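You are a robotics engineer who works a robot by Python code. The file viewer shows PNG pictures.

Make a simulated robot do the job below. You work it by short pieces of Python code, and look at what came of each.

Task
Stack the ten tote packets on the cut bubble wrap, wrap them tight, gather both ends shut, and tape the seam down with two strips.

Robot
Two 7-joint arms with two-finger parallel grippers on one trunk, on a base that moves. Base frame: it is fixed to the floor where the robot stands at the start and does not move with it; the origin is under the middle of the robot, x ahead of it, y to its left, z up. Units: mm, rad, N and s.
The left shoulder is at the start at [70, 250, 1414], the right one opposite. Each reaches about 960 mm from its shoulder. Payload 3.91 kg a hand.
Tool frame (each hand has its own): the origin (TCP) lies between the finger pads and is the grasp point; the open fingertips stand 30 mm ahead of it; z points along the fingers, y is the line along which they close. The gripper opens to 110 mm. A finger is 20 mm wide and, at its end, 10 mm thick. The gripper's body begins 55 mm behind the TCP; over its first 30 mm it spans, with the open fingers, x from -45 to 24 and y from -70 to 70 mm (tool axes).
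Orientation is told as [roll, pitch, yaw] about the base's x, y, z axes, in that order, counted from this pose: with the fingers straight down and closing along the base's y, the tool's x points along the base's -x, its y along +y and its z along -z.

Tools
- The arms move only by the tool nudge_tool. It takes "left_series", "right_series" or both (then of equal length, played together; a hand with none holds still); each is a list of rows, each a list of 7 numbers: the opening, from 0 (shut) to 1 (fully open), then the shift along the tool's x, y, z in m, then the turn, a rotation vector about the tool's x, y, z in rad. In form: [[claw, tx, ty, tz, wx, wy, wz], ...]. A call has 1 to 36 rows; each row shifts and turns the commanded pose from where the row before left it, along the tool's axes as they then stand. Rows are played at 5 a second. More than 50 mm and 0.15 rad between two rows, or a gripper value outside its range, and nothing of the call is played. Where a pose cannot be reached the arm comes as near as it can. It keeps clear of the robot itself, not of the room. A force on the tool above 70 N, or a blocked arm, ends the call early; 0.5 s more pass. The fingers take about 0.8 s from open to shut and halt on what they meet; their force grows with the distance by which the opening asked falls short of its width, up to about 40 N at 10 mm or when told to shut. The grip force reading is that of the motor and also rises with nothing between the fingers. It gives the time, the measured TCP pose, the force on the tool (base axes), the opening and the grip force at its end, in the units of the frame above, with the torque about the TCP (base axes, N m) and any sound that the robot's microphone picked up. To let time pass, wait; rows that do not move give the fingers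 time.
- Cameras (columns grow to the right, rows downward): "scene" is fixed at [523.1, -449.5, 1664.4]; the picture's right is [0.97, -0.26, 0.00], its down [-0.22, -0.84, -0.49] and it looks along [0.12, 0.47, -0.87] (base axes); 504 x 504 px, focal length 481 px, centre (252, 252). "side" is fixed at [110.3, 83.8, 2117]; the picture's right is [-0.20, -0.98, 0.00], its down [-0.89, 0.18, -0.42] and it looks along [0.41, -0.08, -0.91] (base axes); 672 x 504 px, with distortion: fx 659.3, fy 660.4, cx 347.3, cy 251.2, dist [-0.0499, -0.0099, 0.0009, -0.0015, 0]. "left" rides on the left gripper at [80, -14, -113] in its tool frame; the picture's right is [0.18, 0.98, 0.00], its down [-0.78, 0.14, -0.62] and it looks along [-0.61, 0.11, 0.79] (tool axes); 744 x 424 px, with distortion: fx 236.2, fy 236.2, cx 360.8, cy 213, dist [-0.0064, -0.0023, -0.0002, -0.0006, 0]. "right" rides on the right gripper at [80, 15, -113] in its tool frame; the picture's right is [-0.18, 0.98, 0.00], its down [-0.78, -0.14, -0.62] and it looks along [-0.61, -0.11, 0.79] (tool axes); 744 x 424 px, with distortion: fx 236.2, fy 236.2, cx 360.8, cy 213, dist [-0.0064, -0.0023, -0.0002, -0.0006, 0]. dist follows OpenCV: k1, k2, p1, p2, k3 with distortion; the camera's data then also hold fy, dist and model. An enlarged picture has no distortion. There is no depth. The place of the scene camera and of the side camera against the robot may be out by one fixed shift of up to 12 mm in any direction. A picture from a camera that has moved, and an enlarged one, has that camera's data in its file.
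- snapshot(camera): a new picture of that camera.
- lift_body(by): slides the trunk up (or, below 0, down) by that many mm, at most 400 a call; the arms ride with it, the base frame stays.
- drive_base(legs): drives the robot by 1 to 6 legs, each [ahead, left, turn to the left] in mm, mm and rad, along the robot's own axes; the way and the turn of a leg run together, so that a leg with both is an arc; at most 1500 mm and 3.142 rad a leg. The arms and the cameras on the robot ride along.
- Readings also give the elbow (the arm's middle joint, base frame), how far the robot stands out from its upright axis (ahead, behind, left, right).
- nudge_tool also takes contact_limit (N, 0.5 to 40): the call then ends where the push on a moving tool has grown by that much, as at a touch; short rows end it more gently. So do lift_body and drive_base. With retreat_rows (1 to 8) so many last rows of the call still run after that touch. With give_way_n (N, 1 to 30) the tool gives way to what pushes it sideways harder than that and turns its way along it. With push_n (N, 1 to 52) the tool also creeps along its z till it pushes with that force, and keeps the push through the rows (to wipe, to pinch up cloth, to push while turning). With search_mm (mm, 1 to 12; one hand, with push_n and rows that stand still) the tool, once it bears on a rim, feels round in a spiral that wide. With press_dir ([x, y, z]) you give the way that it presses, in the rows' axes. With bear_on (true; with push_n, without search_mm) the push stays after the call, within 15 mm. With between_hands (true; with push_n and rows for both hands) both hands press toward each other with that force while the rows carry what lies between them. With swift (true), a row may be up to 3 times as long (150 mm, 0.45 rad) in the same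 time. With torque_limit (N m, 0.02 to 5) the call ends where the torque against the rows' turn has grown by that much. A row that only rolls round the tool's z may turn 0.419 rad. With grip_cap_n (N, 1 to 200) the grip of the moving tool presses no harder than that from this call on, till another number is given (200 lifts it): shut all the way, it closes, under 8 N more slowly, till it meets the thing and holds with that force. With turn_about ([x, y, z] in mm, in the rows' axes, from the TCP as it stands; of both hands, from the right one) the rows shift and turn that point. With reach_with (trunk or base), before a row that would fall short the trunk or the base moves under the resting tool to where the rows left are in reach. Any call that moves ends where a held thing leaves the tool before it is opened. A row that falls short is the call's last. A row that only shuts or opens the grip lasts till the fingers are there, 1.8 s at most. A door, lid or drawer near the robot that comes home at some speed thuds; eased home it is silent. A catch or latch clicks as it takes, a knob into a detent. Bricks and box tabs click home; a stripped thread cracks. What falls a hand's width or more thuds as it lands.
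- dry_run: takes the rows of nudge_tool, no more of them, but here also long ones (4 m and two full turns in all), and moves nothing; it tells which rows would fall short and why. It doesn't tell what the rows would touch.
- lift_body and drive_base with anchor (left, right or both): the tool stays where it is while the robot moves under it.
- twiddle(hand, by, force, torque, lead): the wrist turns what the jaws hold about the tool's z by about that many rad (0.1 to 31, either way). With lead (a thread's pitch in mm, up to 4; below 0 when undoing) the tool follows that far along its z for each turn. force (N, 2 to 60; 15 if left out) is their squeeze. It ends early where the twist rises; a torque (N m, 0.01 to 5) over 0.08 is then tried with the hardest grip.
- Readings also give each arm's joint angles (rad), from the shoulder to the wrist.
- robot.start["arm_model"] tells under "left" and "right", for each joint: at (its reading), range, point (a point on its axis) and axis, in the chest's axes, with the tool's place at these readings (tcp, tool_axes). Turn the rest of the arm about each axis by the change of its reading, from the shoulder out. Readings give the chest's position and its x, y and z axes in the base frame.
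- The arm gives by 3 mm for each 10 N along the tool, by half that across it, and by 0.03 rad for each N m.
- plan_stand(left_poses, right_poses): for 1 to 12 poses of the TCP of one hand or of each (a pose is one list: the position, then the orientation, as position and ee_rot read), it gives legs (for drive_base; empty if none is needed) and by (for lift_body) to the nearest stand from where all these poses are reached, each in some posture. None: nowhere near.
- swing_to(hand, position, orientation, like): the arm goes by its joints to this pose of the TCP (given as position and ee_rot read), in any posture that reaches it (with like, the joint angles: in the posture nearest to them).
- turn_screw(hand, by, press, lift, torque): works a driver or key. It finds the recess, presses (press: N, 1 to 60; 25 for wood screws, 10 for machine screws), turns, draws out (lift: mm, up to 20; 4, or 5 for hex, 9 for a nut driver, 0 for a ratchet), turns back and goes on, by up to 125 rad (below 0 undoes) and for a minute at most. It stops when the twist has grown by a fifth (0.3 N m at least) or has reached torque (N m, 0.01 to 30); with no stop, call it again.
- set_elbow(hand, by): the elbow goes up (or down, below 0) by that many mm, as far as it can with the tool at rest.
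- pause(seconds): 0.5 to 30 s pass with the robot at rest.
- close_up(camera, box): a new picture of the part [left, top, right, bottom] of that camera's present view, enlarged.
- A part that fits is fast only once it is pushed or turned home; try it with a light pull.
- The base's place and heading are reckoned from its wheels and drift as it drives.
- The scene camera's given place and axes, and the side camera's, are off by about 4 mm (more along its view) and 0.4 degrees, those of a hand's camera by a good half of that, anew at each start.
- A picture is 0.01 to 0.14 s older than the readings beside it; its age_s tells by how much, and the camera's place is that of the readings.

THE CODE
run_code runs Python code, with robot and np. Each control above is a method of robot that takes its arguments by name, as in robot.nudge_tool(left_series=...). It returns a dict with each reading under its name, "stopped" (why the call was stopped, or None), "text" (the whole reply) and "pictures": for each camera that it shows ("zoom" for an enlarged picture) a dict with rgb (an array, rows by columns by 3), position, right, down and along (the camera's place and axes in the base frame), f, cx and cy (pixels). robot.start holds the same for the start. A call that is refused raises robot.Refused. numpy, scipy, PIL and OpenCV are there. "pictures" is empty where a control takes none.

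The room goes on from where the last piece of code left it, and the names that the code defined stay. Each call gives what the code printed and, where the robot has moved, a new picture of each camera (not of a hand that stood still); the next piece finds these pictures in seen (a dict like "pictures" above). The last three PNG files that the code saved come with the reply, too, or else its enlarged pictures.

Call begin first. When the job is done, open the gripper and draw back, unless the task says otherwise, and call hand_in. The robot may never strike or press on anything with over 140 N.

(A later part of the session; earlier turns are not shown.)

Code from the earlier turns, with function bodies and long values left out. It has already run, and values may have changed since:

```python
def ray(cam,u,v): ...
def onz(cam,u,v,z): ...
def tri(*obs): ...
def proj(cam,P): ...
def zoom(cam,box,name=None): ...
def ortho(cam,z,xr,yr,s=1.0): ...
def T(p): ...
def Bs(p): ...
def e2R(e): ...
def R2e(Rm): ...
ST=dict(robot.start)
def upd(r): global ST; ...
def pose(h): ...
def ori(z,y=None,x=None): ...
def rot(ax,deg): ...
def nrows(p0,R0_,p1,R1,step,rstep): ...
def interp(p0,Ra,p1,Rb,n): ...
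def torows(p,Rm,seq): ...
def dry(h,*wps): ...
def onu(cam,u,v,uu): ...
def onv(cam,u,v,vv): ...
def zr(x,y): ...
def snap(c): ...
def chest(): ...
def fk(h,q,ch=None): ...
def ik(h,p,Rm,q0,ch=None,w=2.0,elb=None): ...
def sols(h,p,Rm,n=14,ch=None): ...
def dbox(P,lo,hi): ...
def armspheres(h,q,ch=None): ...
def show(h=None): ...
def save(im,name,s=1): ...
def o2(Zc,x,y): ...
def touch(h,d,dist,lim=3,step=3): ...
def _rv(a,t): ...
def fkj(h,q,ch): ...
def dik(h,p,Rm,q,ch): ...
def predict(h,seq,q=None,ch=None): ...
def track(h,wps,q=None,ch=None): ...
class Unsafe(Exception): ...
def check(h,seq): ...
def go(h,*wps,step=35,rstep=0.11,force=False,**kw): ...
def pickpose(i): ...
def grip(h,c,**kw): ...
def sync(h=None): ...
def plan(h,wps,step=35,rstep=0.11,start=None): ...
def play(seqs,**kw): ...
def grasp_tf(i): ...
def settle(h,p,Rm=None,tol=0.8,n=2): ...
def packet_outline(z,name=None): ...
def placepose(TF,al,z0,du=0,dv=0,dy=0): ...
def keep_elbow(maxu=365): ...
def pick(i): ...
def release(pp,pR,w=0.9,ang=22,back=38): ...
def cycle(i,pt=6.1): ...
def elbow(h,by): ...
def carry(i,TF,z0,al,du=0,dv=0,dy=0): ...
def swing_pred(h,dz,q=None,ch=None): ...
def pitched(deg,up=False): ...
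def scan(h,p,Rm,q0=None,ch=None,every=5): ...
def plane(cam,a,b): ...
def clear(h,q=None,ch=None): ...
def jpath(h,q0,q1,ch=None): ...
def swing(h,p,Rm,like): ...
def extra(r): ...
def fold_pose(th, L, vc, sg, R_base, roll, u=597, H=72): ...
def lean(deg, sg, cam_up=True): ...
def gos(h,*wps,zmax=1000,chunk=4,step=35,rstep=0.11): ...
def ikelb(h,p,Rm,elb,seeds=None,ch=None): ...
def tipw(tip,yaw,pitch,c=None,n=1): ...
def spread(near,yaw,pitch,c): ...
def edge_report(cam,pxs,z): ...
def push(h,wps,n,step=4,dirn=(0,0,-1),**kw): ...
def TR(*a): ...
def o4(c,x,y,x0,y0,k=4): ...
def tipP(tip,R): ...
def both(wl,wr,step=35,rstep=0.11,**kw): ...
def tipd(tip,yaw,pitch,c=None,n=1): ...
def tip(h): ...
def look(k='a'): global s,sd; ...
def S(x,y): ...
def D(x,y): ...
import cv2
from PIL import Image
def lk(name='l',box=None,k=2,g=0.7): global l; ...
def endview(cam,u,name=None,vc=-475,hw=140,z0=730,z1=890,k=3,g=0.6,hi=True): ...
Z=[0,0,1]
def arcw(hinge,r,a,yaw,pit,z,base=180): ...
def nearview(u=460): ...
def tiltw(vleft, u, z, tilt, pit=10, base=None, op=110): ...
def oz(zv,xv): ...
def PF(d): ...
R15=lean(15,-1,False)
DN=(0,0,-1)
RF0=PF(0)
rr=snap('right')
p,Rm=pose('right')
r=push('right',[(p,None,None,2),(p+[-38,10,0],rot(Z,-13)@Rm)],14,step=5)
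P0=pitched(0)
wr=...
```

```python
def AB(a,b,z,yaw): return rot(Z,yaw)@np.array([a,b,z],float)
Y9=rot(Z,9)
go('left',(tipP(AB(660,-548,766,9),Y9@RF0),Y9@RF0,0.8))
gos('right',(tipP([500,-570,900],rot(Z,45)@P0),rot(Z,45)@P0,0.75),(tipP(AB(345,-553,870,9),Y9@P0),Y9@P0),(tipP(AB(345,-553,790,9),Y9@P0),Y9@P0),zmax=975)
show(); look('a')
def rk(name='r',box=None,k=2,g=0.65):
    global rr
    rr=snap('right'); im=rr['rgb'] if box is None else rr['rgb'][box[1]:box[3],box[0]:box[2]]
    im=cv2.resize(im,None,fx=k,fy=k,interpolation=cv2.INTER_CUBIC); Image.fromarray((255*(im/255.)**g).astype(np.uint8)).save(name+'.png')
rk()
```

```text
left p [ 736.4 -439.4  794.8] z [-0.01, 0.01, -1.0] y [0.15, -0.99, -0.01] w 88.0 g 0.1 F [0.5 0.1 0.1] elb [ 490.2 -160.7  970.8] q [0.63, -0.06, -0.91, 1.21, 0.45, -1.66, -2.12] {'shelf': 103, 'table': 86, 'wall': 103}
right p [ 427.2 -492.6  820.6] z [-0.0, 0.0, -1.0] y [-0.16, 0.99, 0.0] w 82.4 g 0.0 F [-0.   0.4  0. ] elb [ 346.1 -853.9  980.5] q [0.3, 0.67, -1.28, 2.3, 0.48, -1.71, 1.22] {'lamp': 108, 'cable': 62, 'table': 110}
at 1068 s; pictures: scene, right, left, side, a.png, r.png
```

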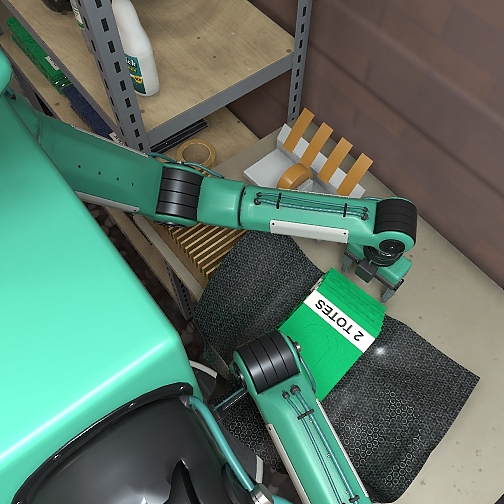

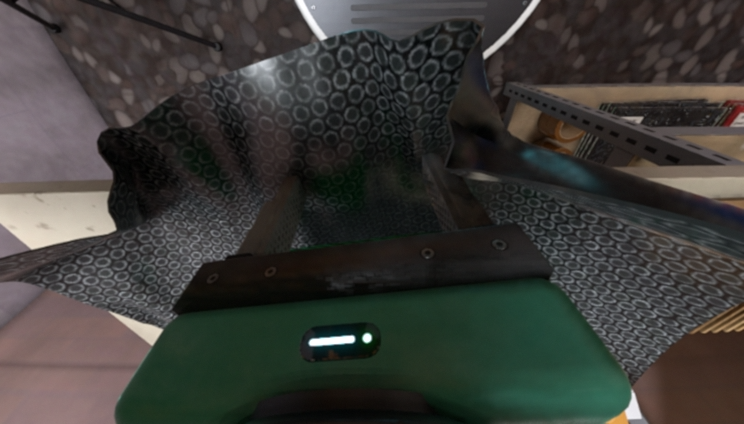

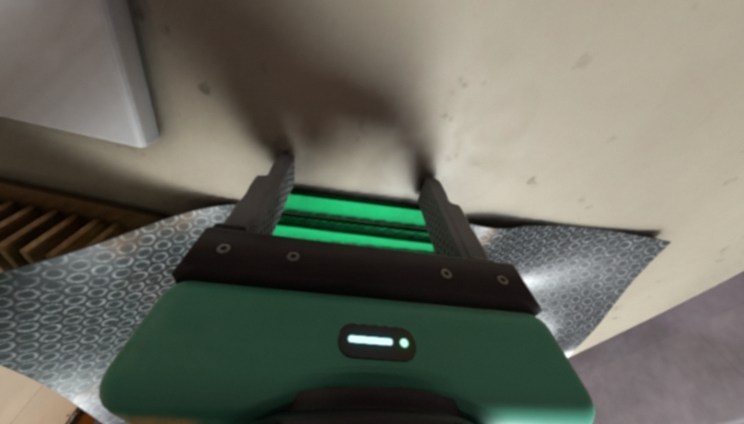

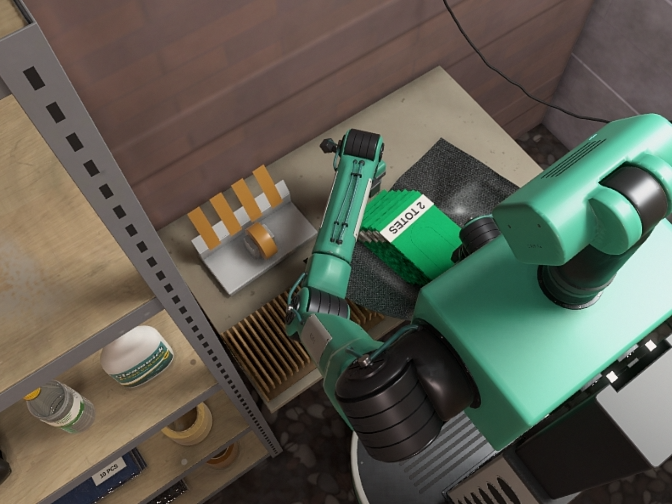

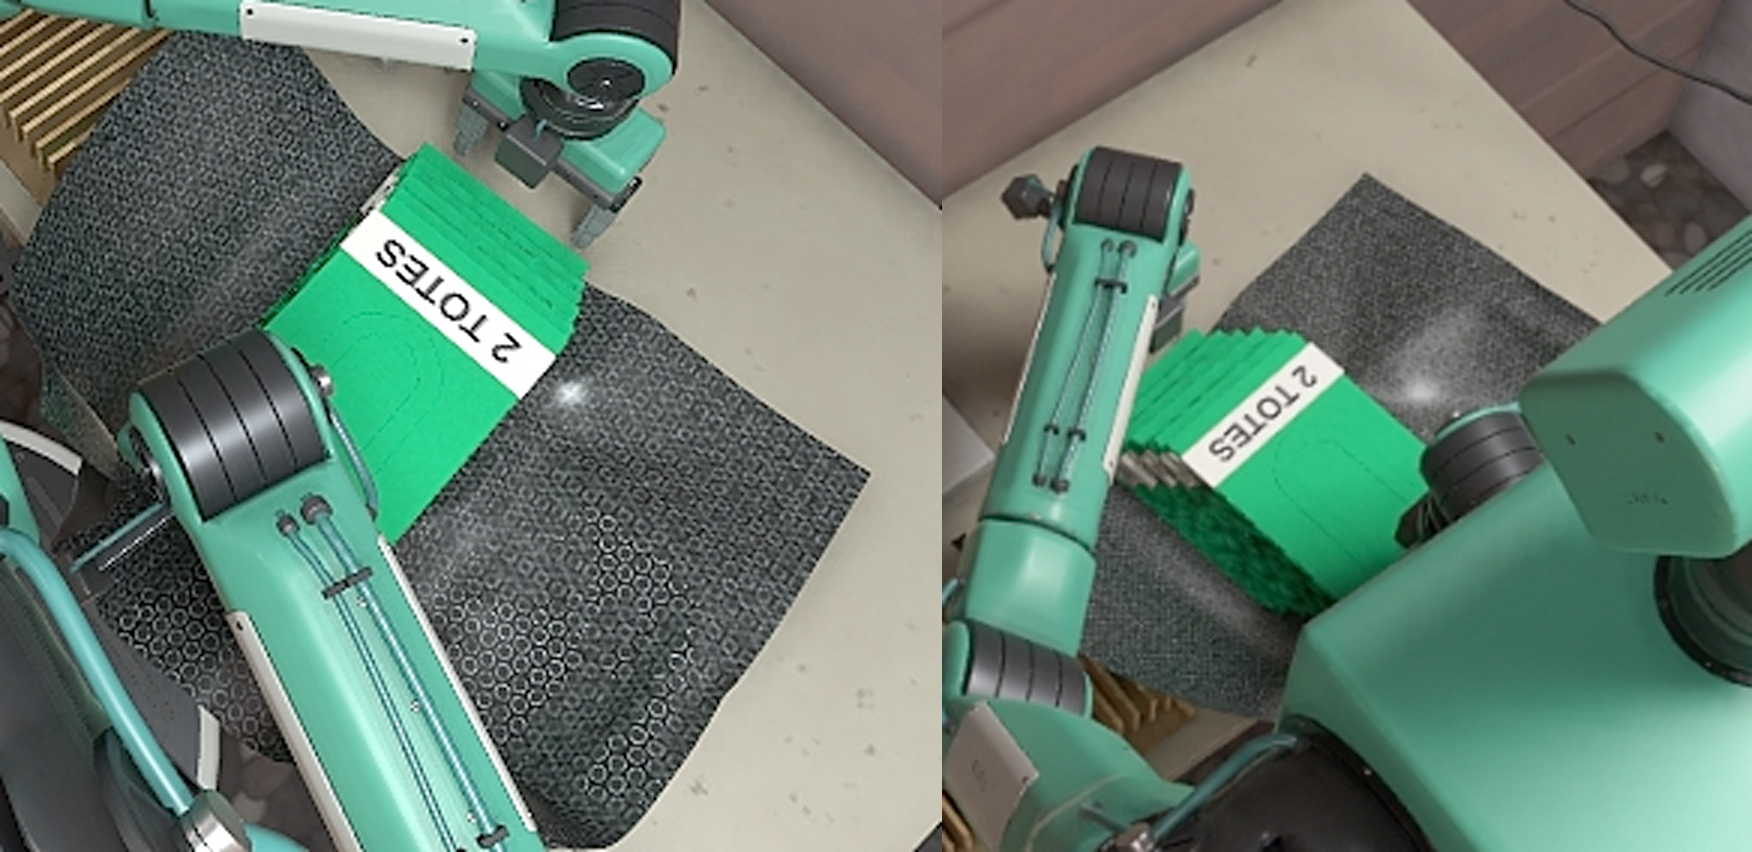

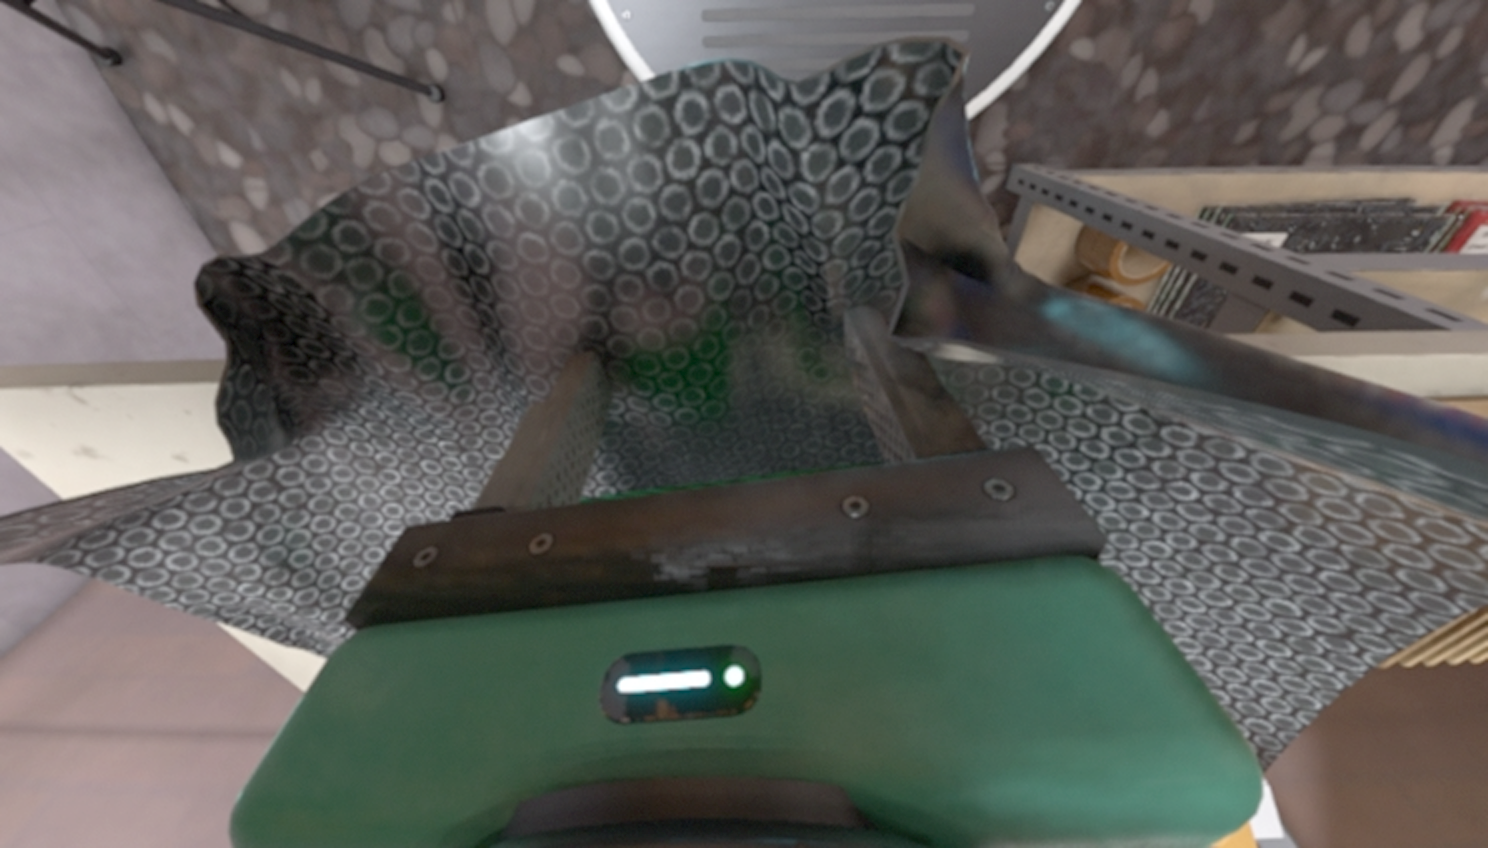

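```python
r=go('right',(tipP(AB(375,-553,772,9),Y9@P0),),(tipP(AB(444,-553,769,9),Y9@P0),),step=5,contact_limit=8)
show();print(rot(Z,-9)@tip('right'),rot(Z,-9)@tip('left')); look('a');rk()
```

```text
MSG ["stopped in row 22 (right hand): the force on the tool changed by as much as was asked; the commanded pose now lies on the row's line, as far along as the tool got"]
left p [ 738.4 -437.2  796.2] z [-0.0, 0.01, -1.0] y [0.16, -0.99, -0.01] w 88.0 g 0.0 F [ 0.7  1.6 -0.7] elb [ 487.3 -156.9  972.5] q [0.63, -0.06, -0.91, 1.2, 0.45, -1.66, -2.12] {'shelf': 103, 'table': 86, 'wall': 101}
right p [ 519.2 -476.5  797.8] z [-0.0, 0.0, -1.0] y [-0.16, 0.99, 0.0] w 82.4 g 0.1 F [0.1 0.4 0.5] elb [ 392.4 -826.   977.5] q [0.42, 0.59, -1.21, 2.07, 0.6, -1.65, 1.1] {'cable': 68, 'table': 87}
[ 438.3 -551.8  767.8] [ 660.8 -547.1  766.2]
at 1073 s; pictures: scene, right, side, a.png, r.png
```

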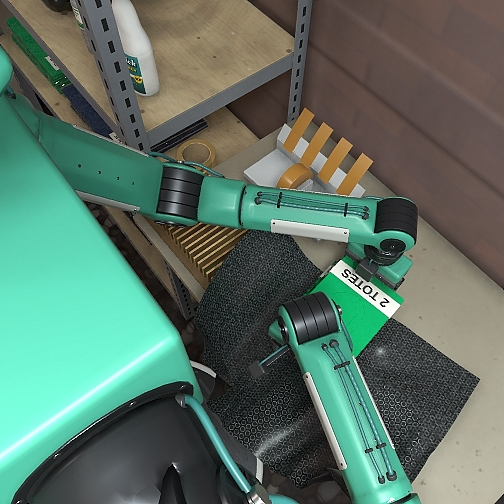

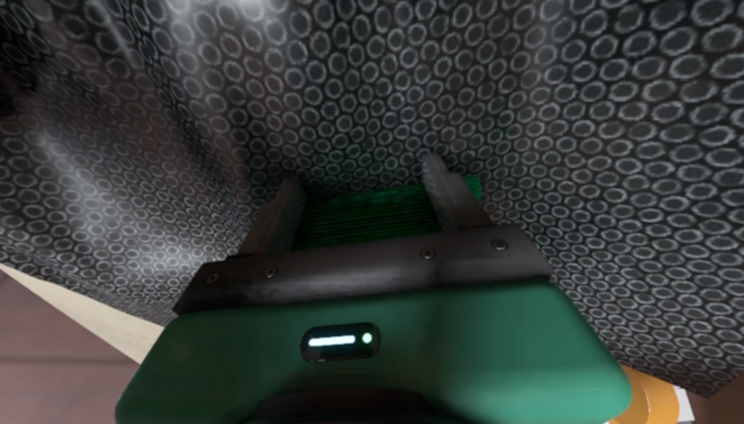

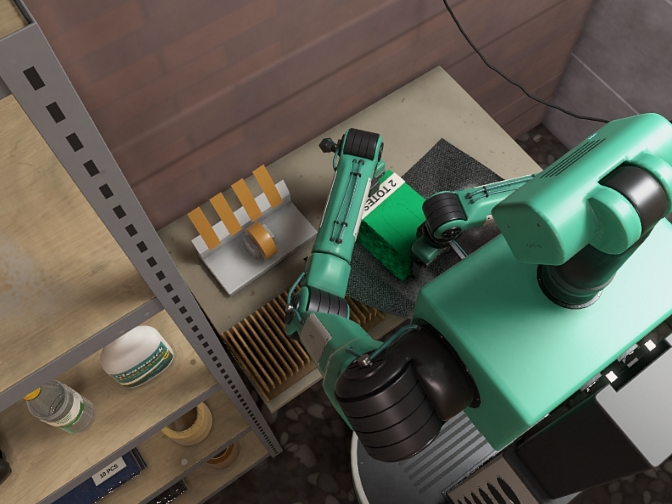

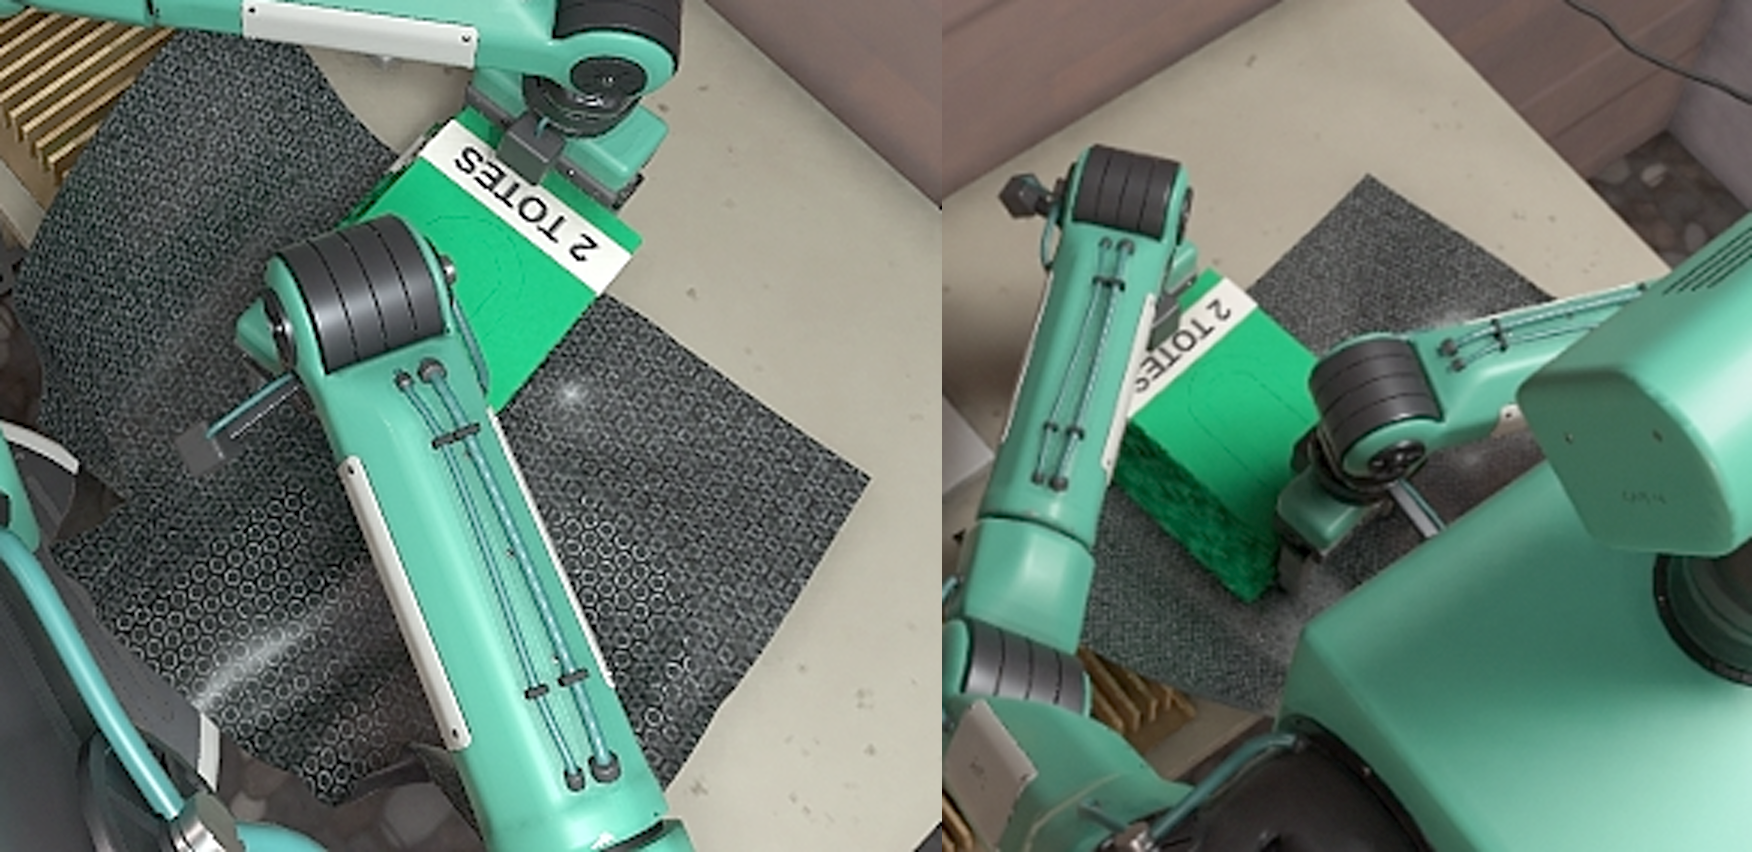

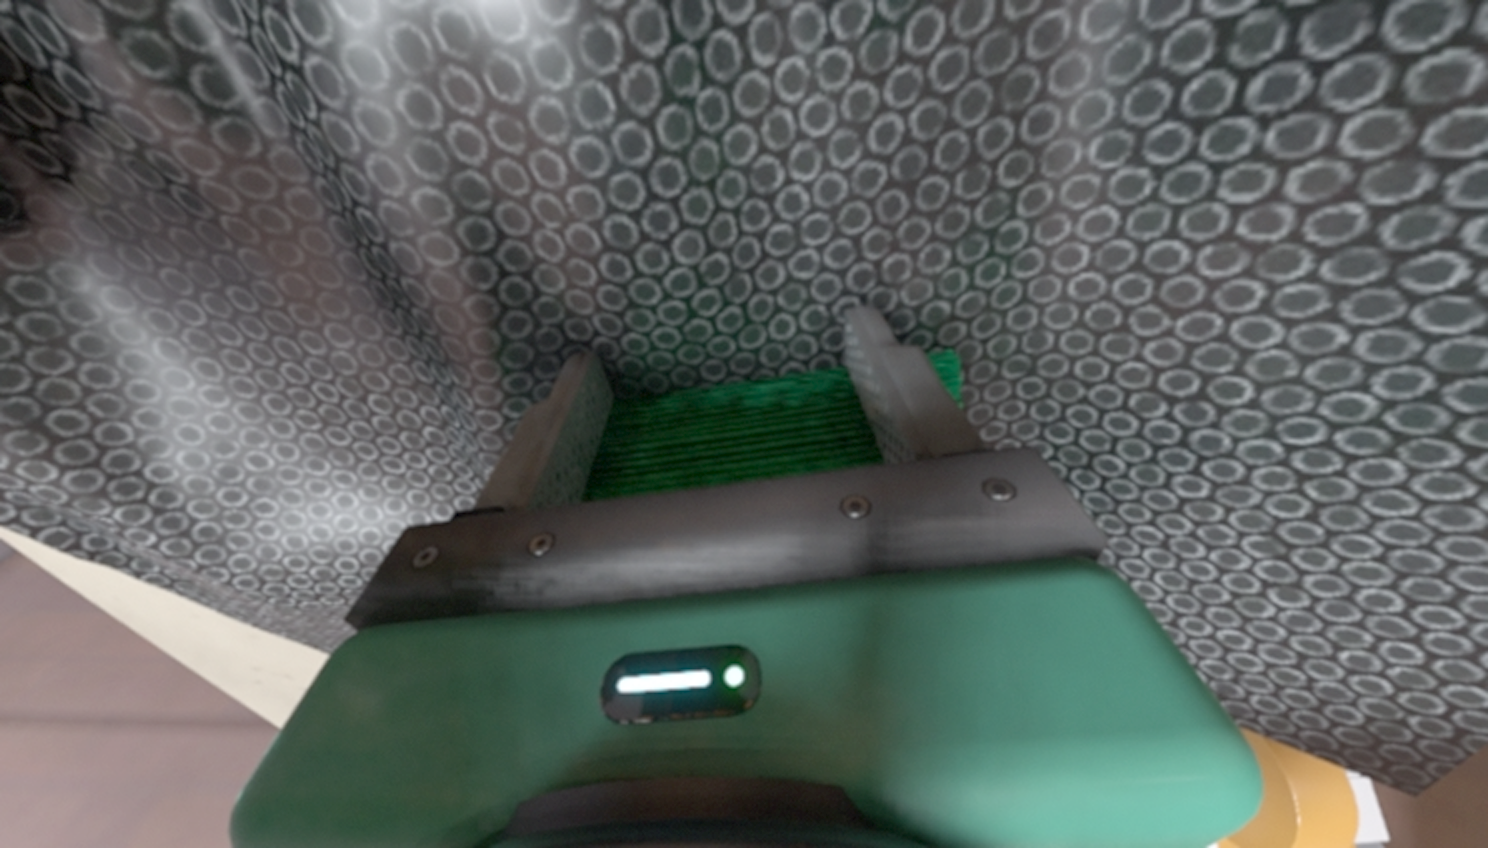

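```python
def slide(yaw,a_face,b,d=27,n=12):
    Y=rot(Z,yaw)@P0
    go('right',(tipP(AB(a_face-d-2,b,770,yaw),Y),Y),step=12)
    p,_=pose('right')
    r=push('right',[(p,None,None,4),(p+AB(d,0,0,yaw),)],n,step=5)
    print(r['stopped'],rot(Z,-yaw)@tip('right'),'FL',T(ST['left_force']),'FR',T(ST['right_force']))
slide(9,438,-548)
look('a');rk();lk('l')
```

```text
None [ 435.  -549.7  762.3] FL [ 1.7  1.8 -0.2] FR [-3.  -1.3 10.8]
at 1079 s; pictures: scene, right, side, a.png, r.png, l.png
```

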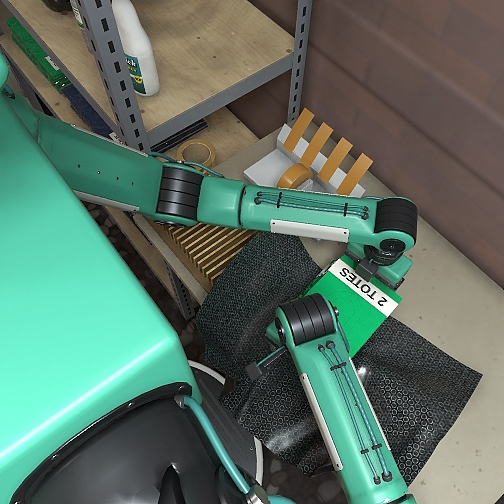

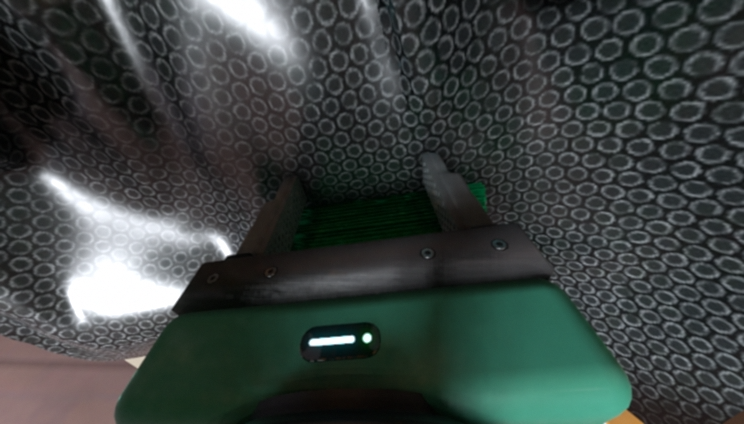

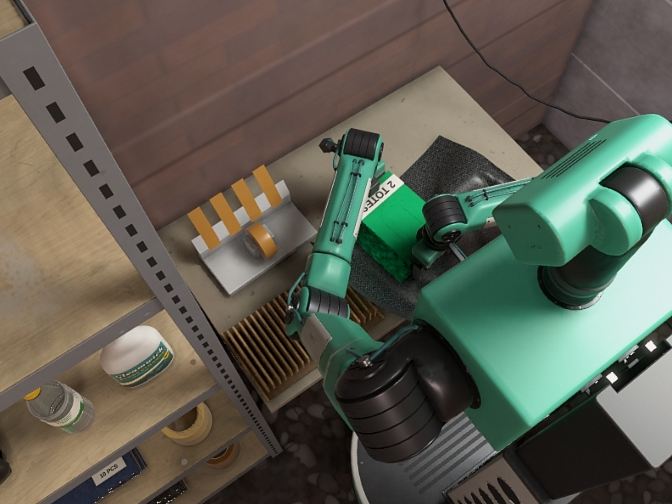

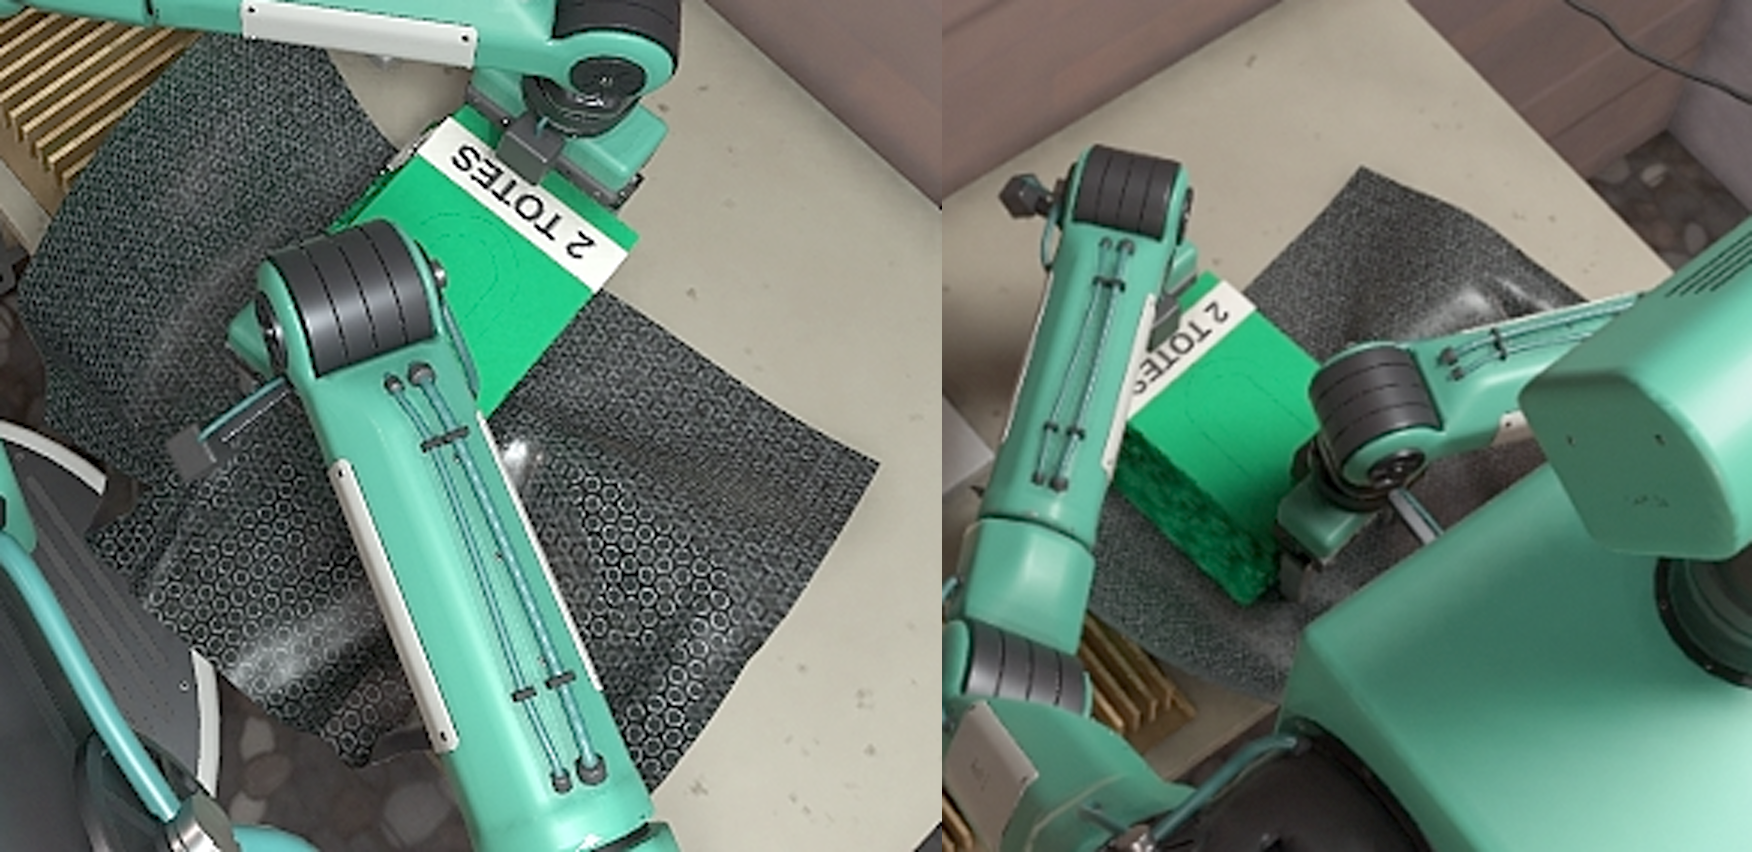

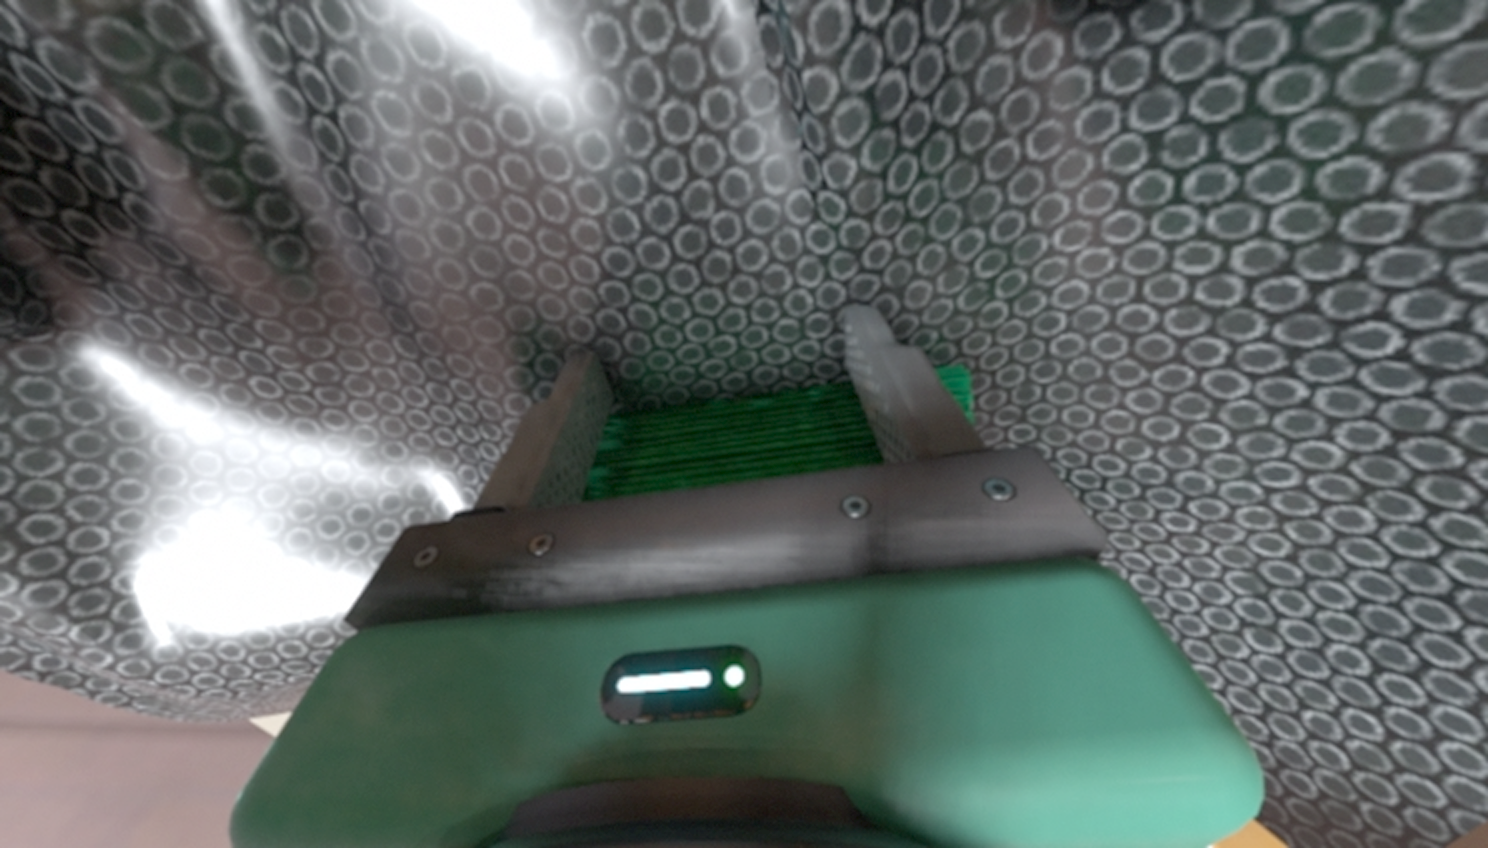

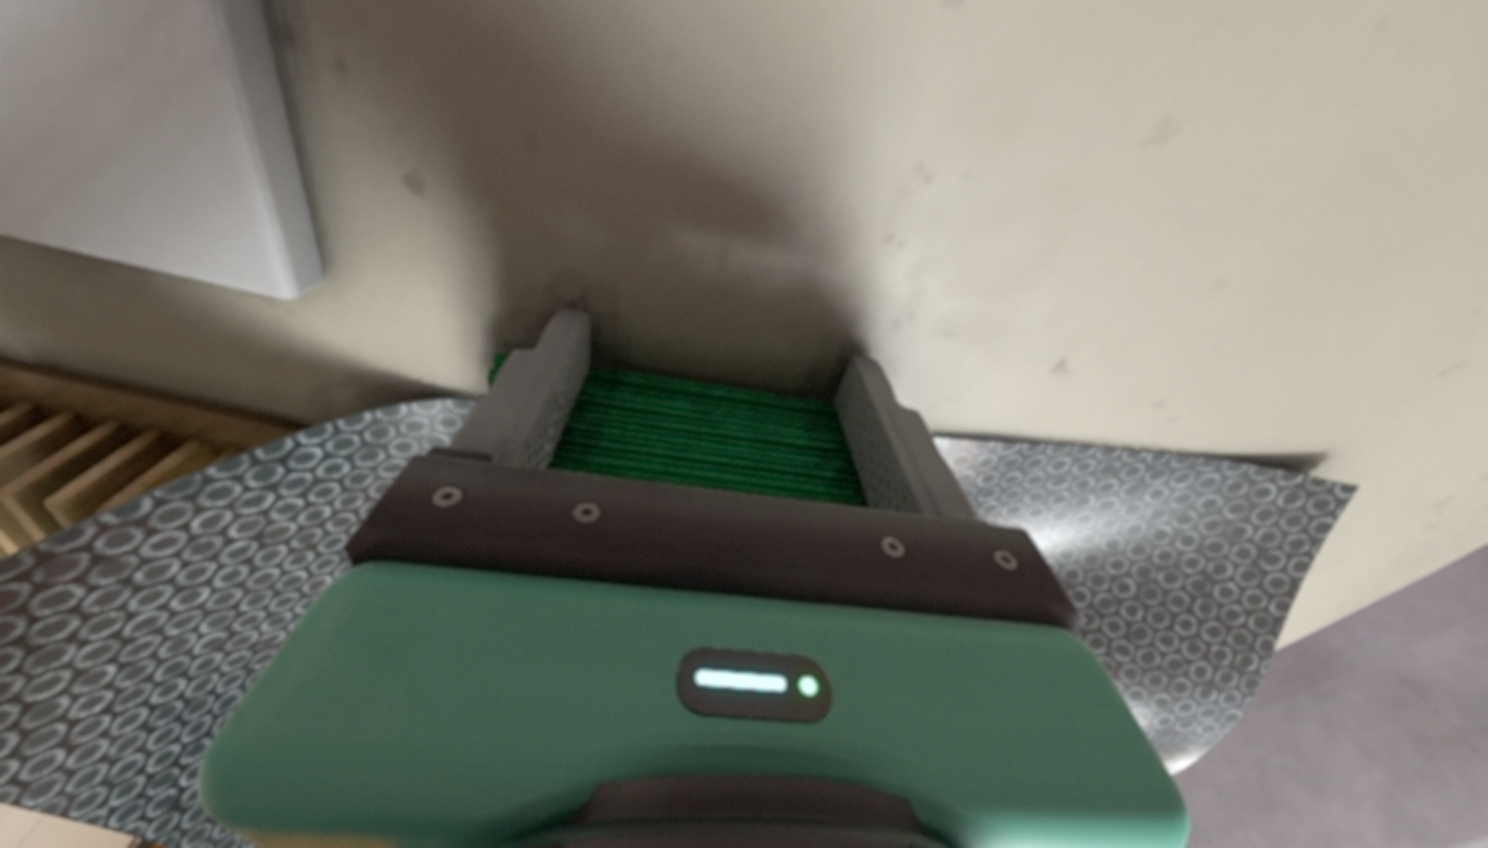

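```python
go('right',(tipP(AB(434,-548,775,9),Y9@P0),Y9@P0),step=8)
robot.pause(seconds=0.6)
go('right',(tipP(AB(434,-548,767,9),Y9@P0),Y9@P0),(tipP(AB(439,-548,767,9),Y9@P0),Y9@P0),step=5)
show();print(rot(Z,-9)@tip('right'),rot(Z,-9)@tip('left'))
def pairw(c,yaw,gap,z,tl=0):
    Y=rot(Z,yaw);c=np.array([c[0],c[1],z],float);a=Y@np.array([1.,0,0])
    RL=Y@PF(-tl);RR=Y@pitched(tl)
    return (tipP(c+a*gap/2,RL),RL),(tipP(c-a*gap/2,RR),RR)
c0=AB(550,-548,0,9)[:2];print(c0)
W=[pairw(c0+(np.array([675,-470])-c0)*t,9-12*t,222,767) for t in np.linspace(0.1,1,10)]
track('left',[W[-1][0]]);track('right',[W[-1][1]])
look('a')
```

```text
left p [ 739.6 -436.7  794.7] z [-0.0, 0.01, -1.0] y [0.16, -0.99, -0.01] w 88.0 g 0.0 F [2.  0.3 0.2] elb [ 487.3 -156.9  972.5] q [0.63, -0.06, -0.91, 1.2, 0.45, -1.66, -2.12] {'shelf': 104, 'table': 86, 'wall': 100}
right p [ 520.  -472.8  795.2] z [0.0, -0.0, -1.0] y [-0.15, 0.99, -0.0] w 82.4 g 0.3 F [-3.2 -0.7 -0.2] elb [ 388.8 -817.9  969.2] q [0.41, 0.57, -1.2, 2.06, 0.58, -1.66, 1.09] {'cable': 75, 'table': 84}
[ 439.6 -548.5  765.2] [ 662.1 -546.8  764.7]
[ 629.  -455.2]
   [ 785.8 -475.8  797. ] err 0.0 [0.78, -0.19, -0.93, 0.89, 0.51, -1.54, -2.37] elb [ 527.9 -211.5 1017.5] wr [ 785.9 -475.7  987. ] {'shelf': 119, 'table': 86, 'wall': 47}
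   [ 564.2 -464.2  797. ] err 0.0 [0.44, 0.5, -1.12, 1.95, 0.61, -1.68, 1.21] elb [ 403.8 -797.4  964.1] wr [ 564.3 -464.2  987. ] {'cable': 85, 'table': 85}
at 1083 s; pictures: scene, right, side, a.png
```

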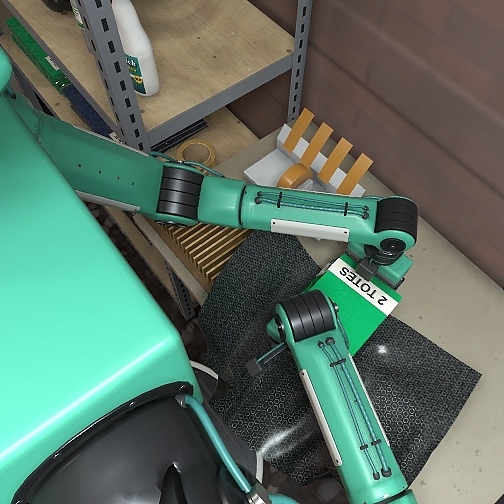

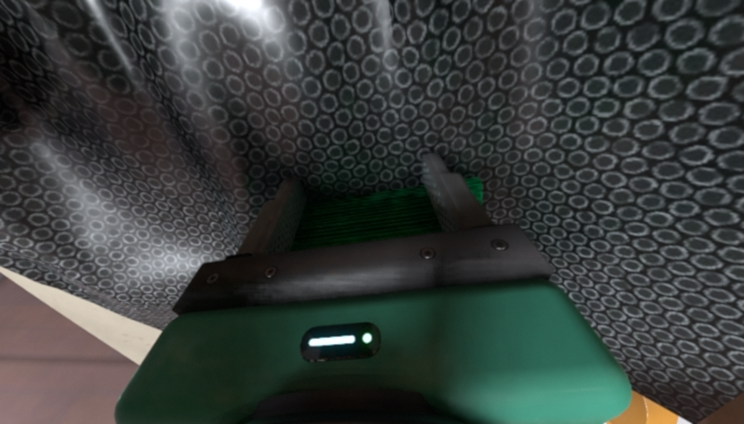

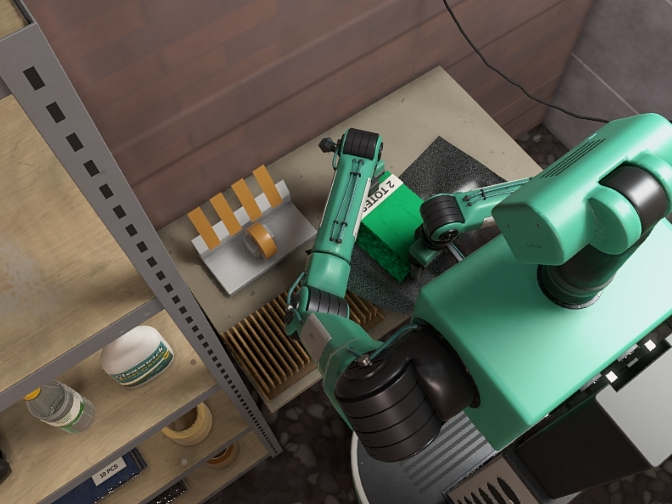

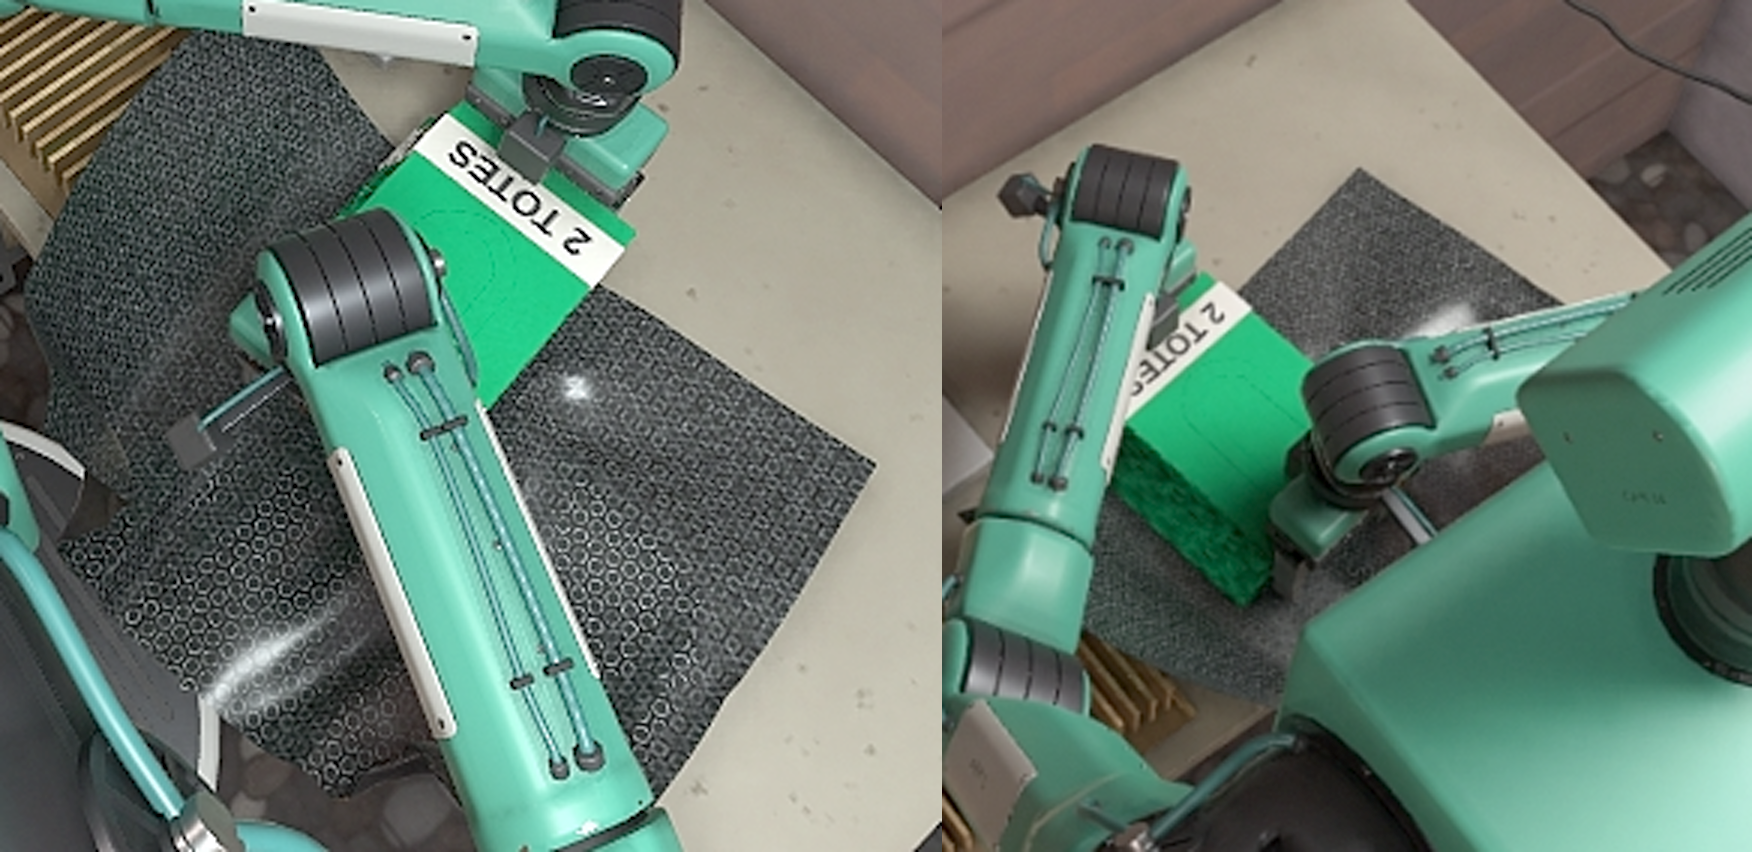

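```python
W=[pairw(c0+(np.array([675,-470])-c0)*t,9-12*t,221.5,766.5) for t in np.linspace(0.1,1,10)]
r=both([w[0] for w in W],[w[1] for w in W],step=40)
show();print(tip('right'),tip('left'))
look('a');lk('l');rk()
```

```text
left p [ 787.7 -475.6  795.8] z [-0.0, 0.01, -1.0] y [-0.05, -1.0, -0.01] w 88.0 g 0.0 F [-0.5 -0.1  0.7] elb [ 527.1 -210.6 1017.7] q [0.78, -0.19, -0.94, 0.89, 0.5, -1.54, -2.36] {'table': 85, 'wall': 49}
right p [ 562.8 -463.6  794.3] z [0.0, -0.0, -1.0] y [0.05, 1.0, -0.0] w 82.4 g 0.1 F [ 0.2 -0.5  0.8] elb [ 401.5 -795.6  965. ] q [0.43, 0.5, -1.12, 1.96, 0.6, -1.68, 1.21] {'cable': 95, 'table': 83}
[ 562.9 -463.8  764.3] [ 787.6 -475.4  765.8]
at 1086 s; pictures: scene, right, left, side, a.png, l.png, r.png
```

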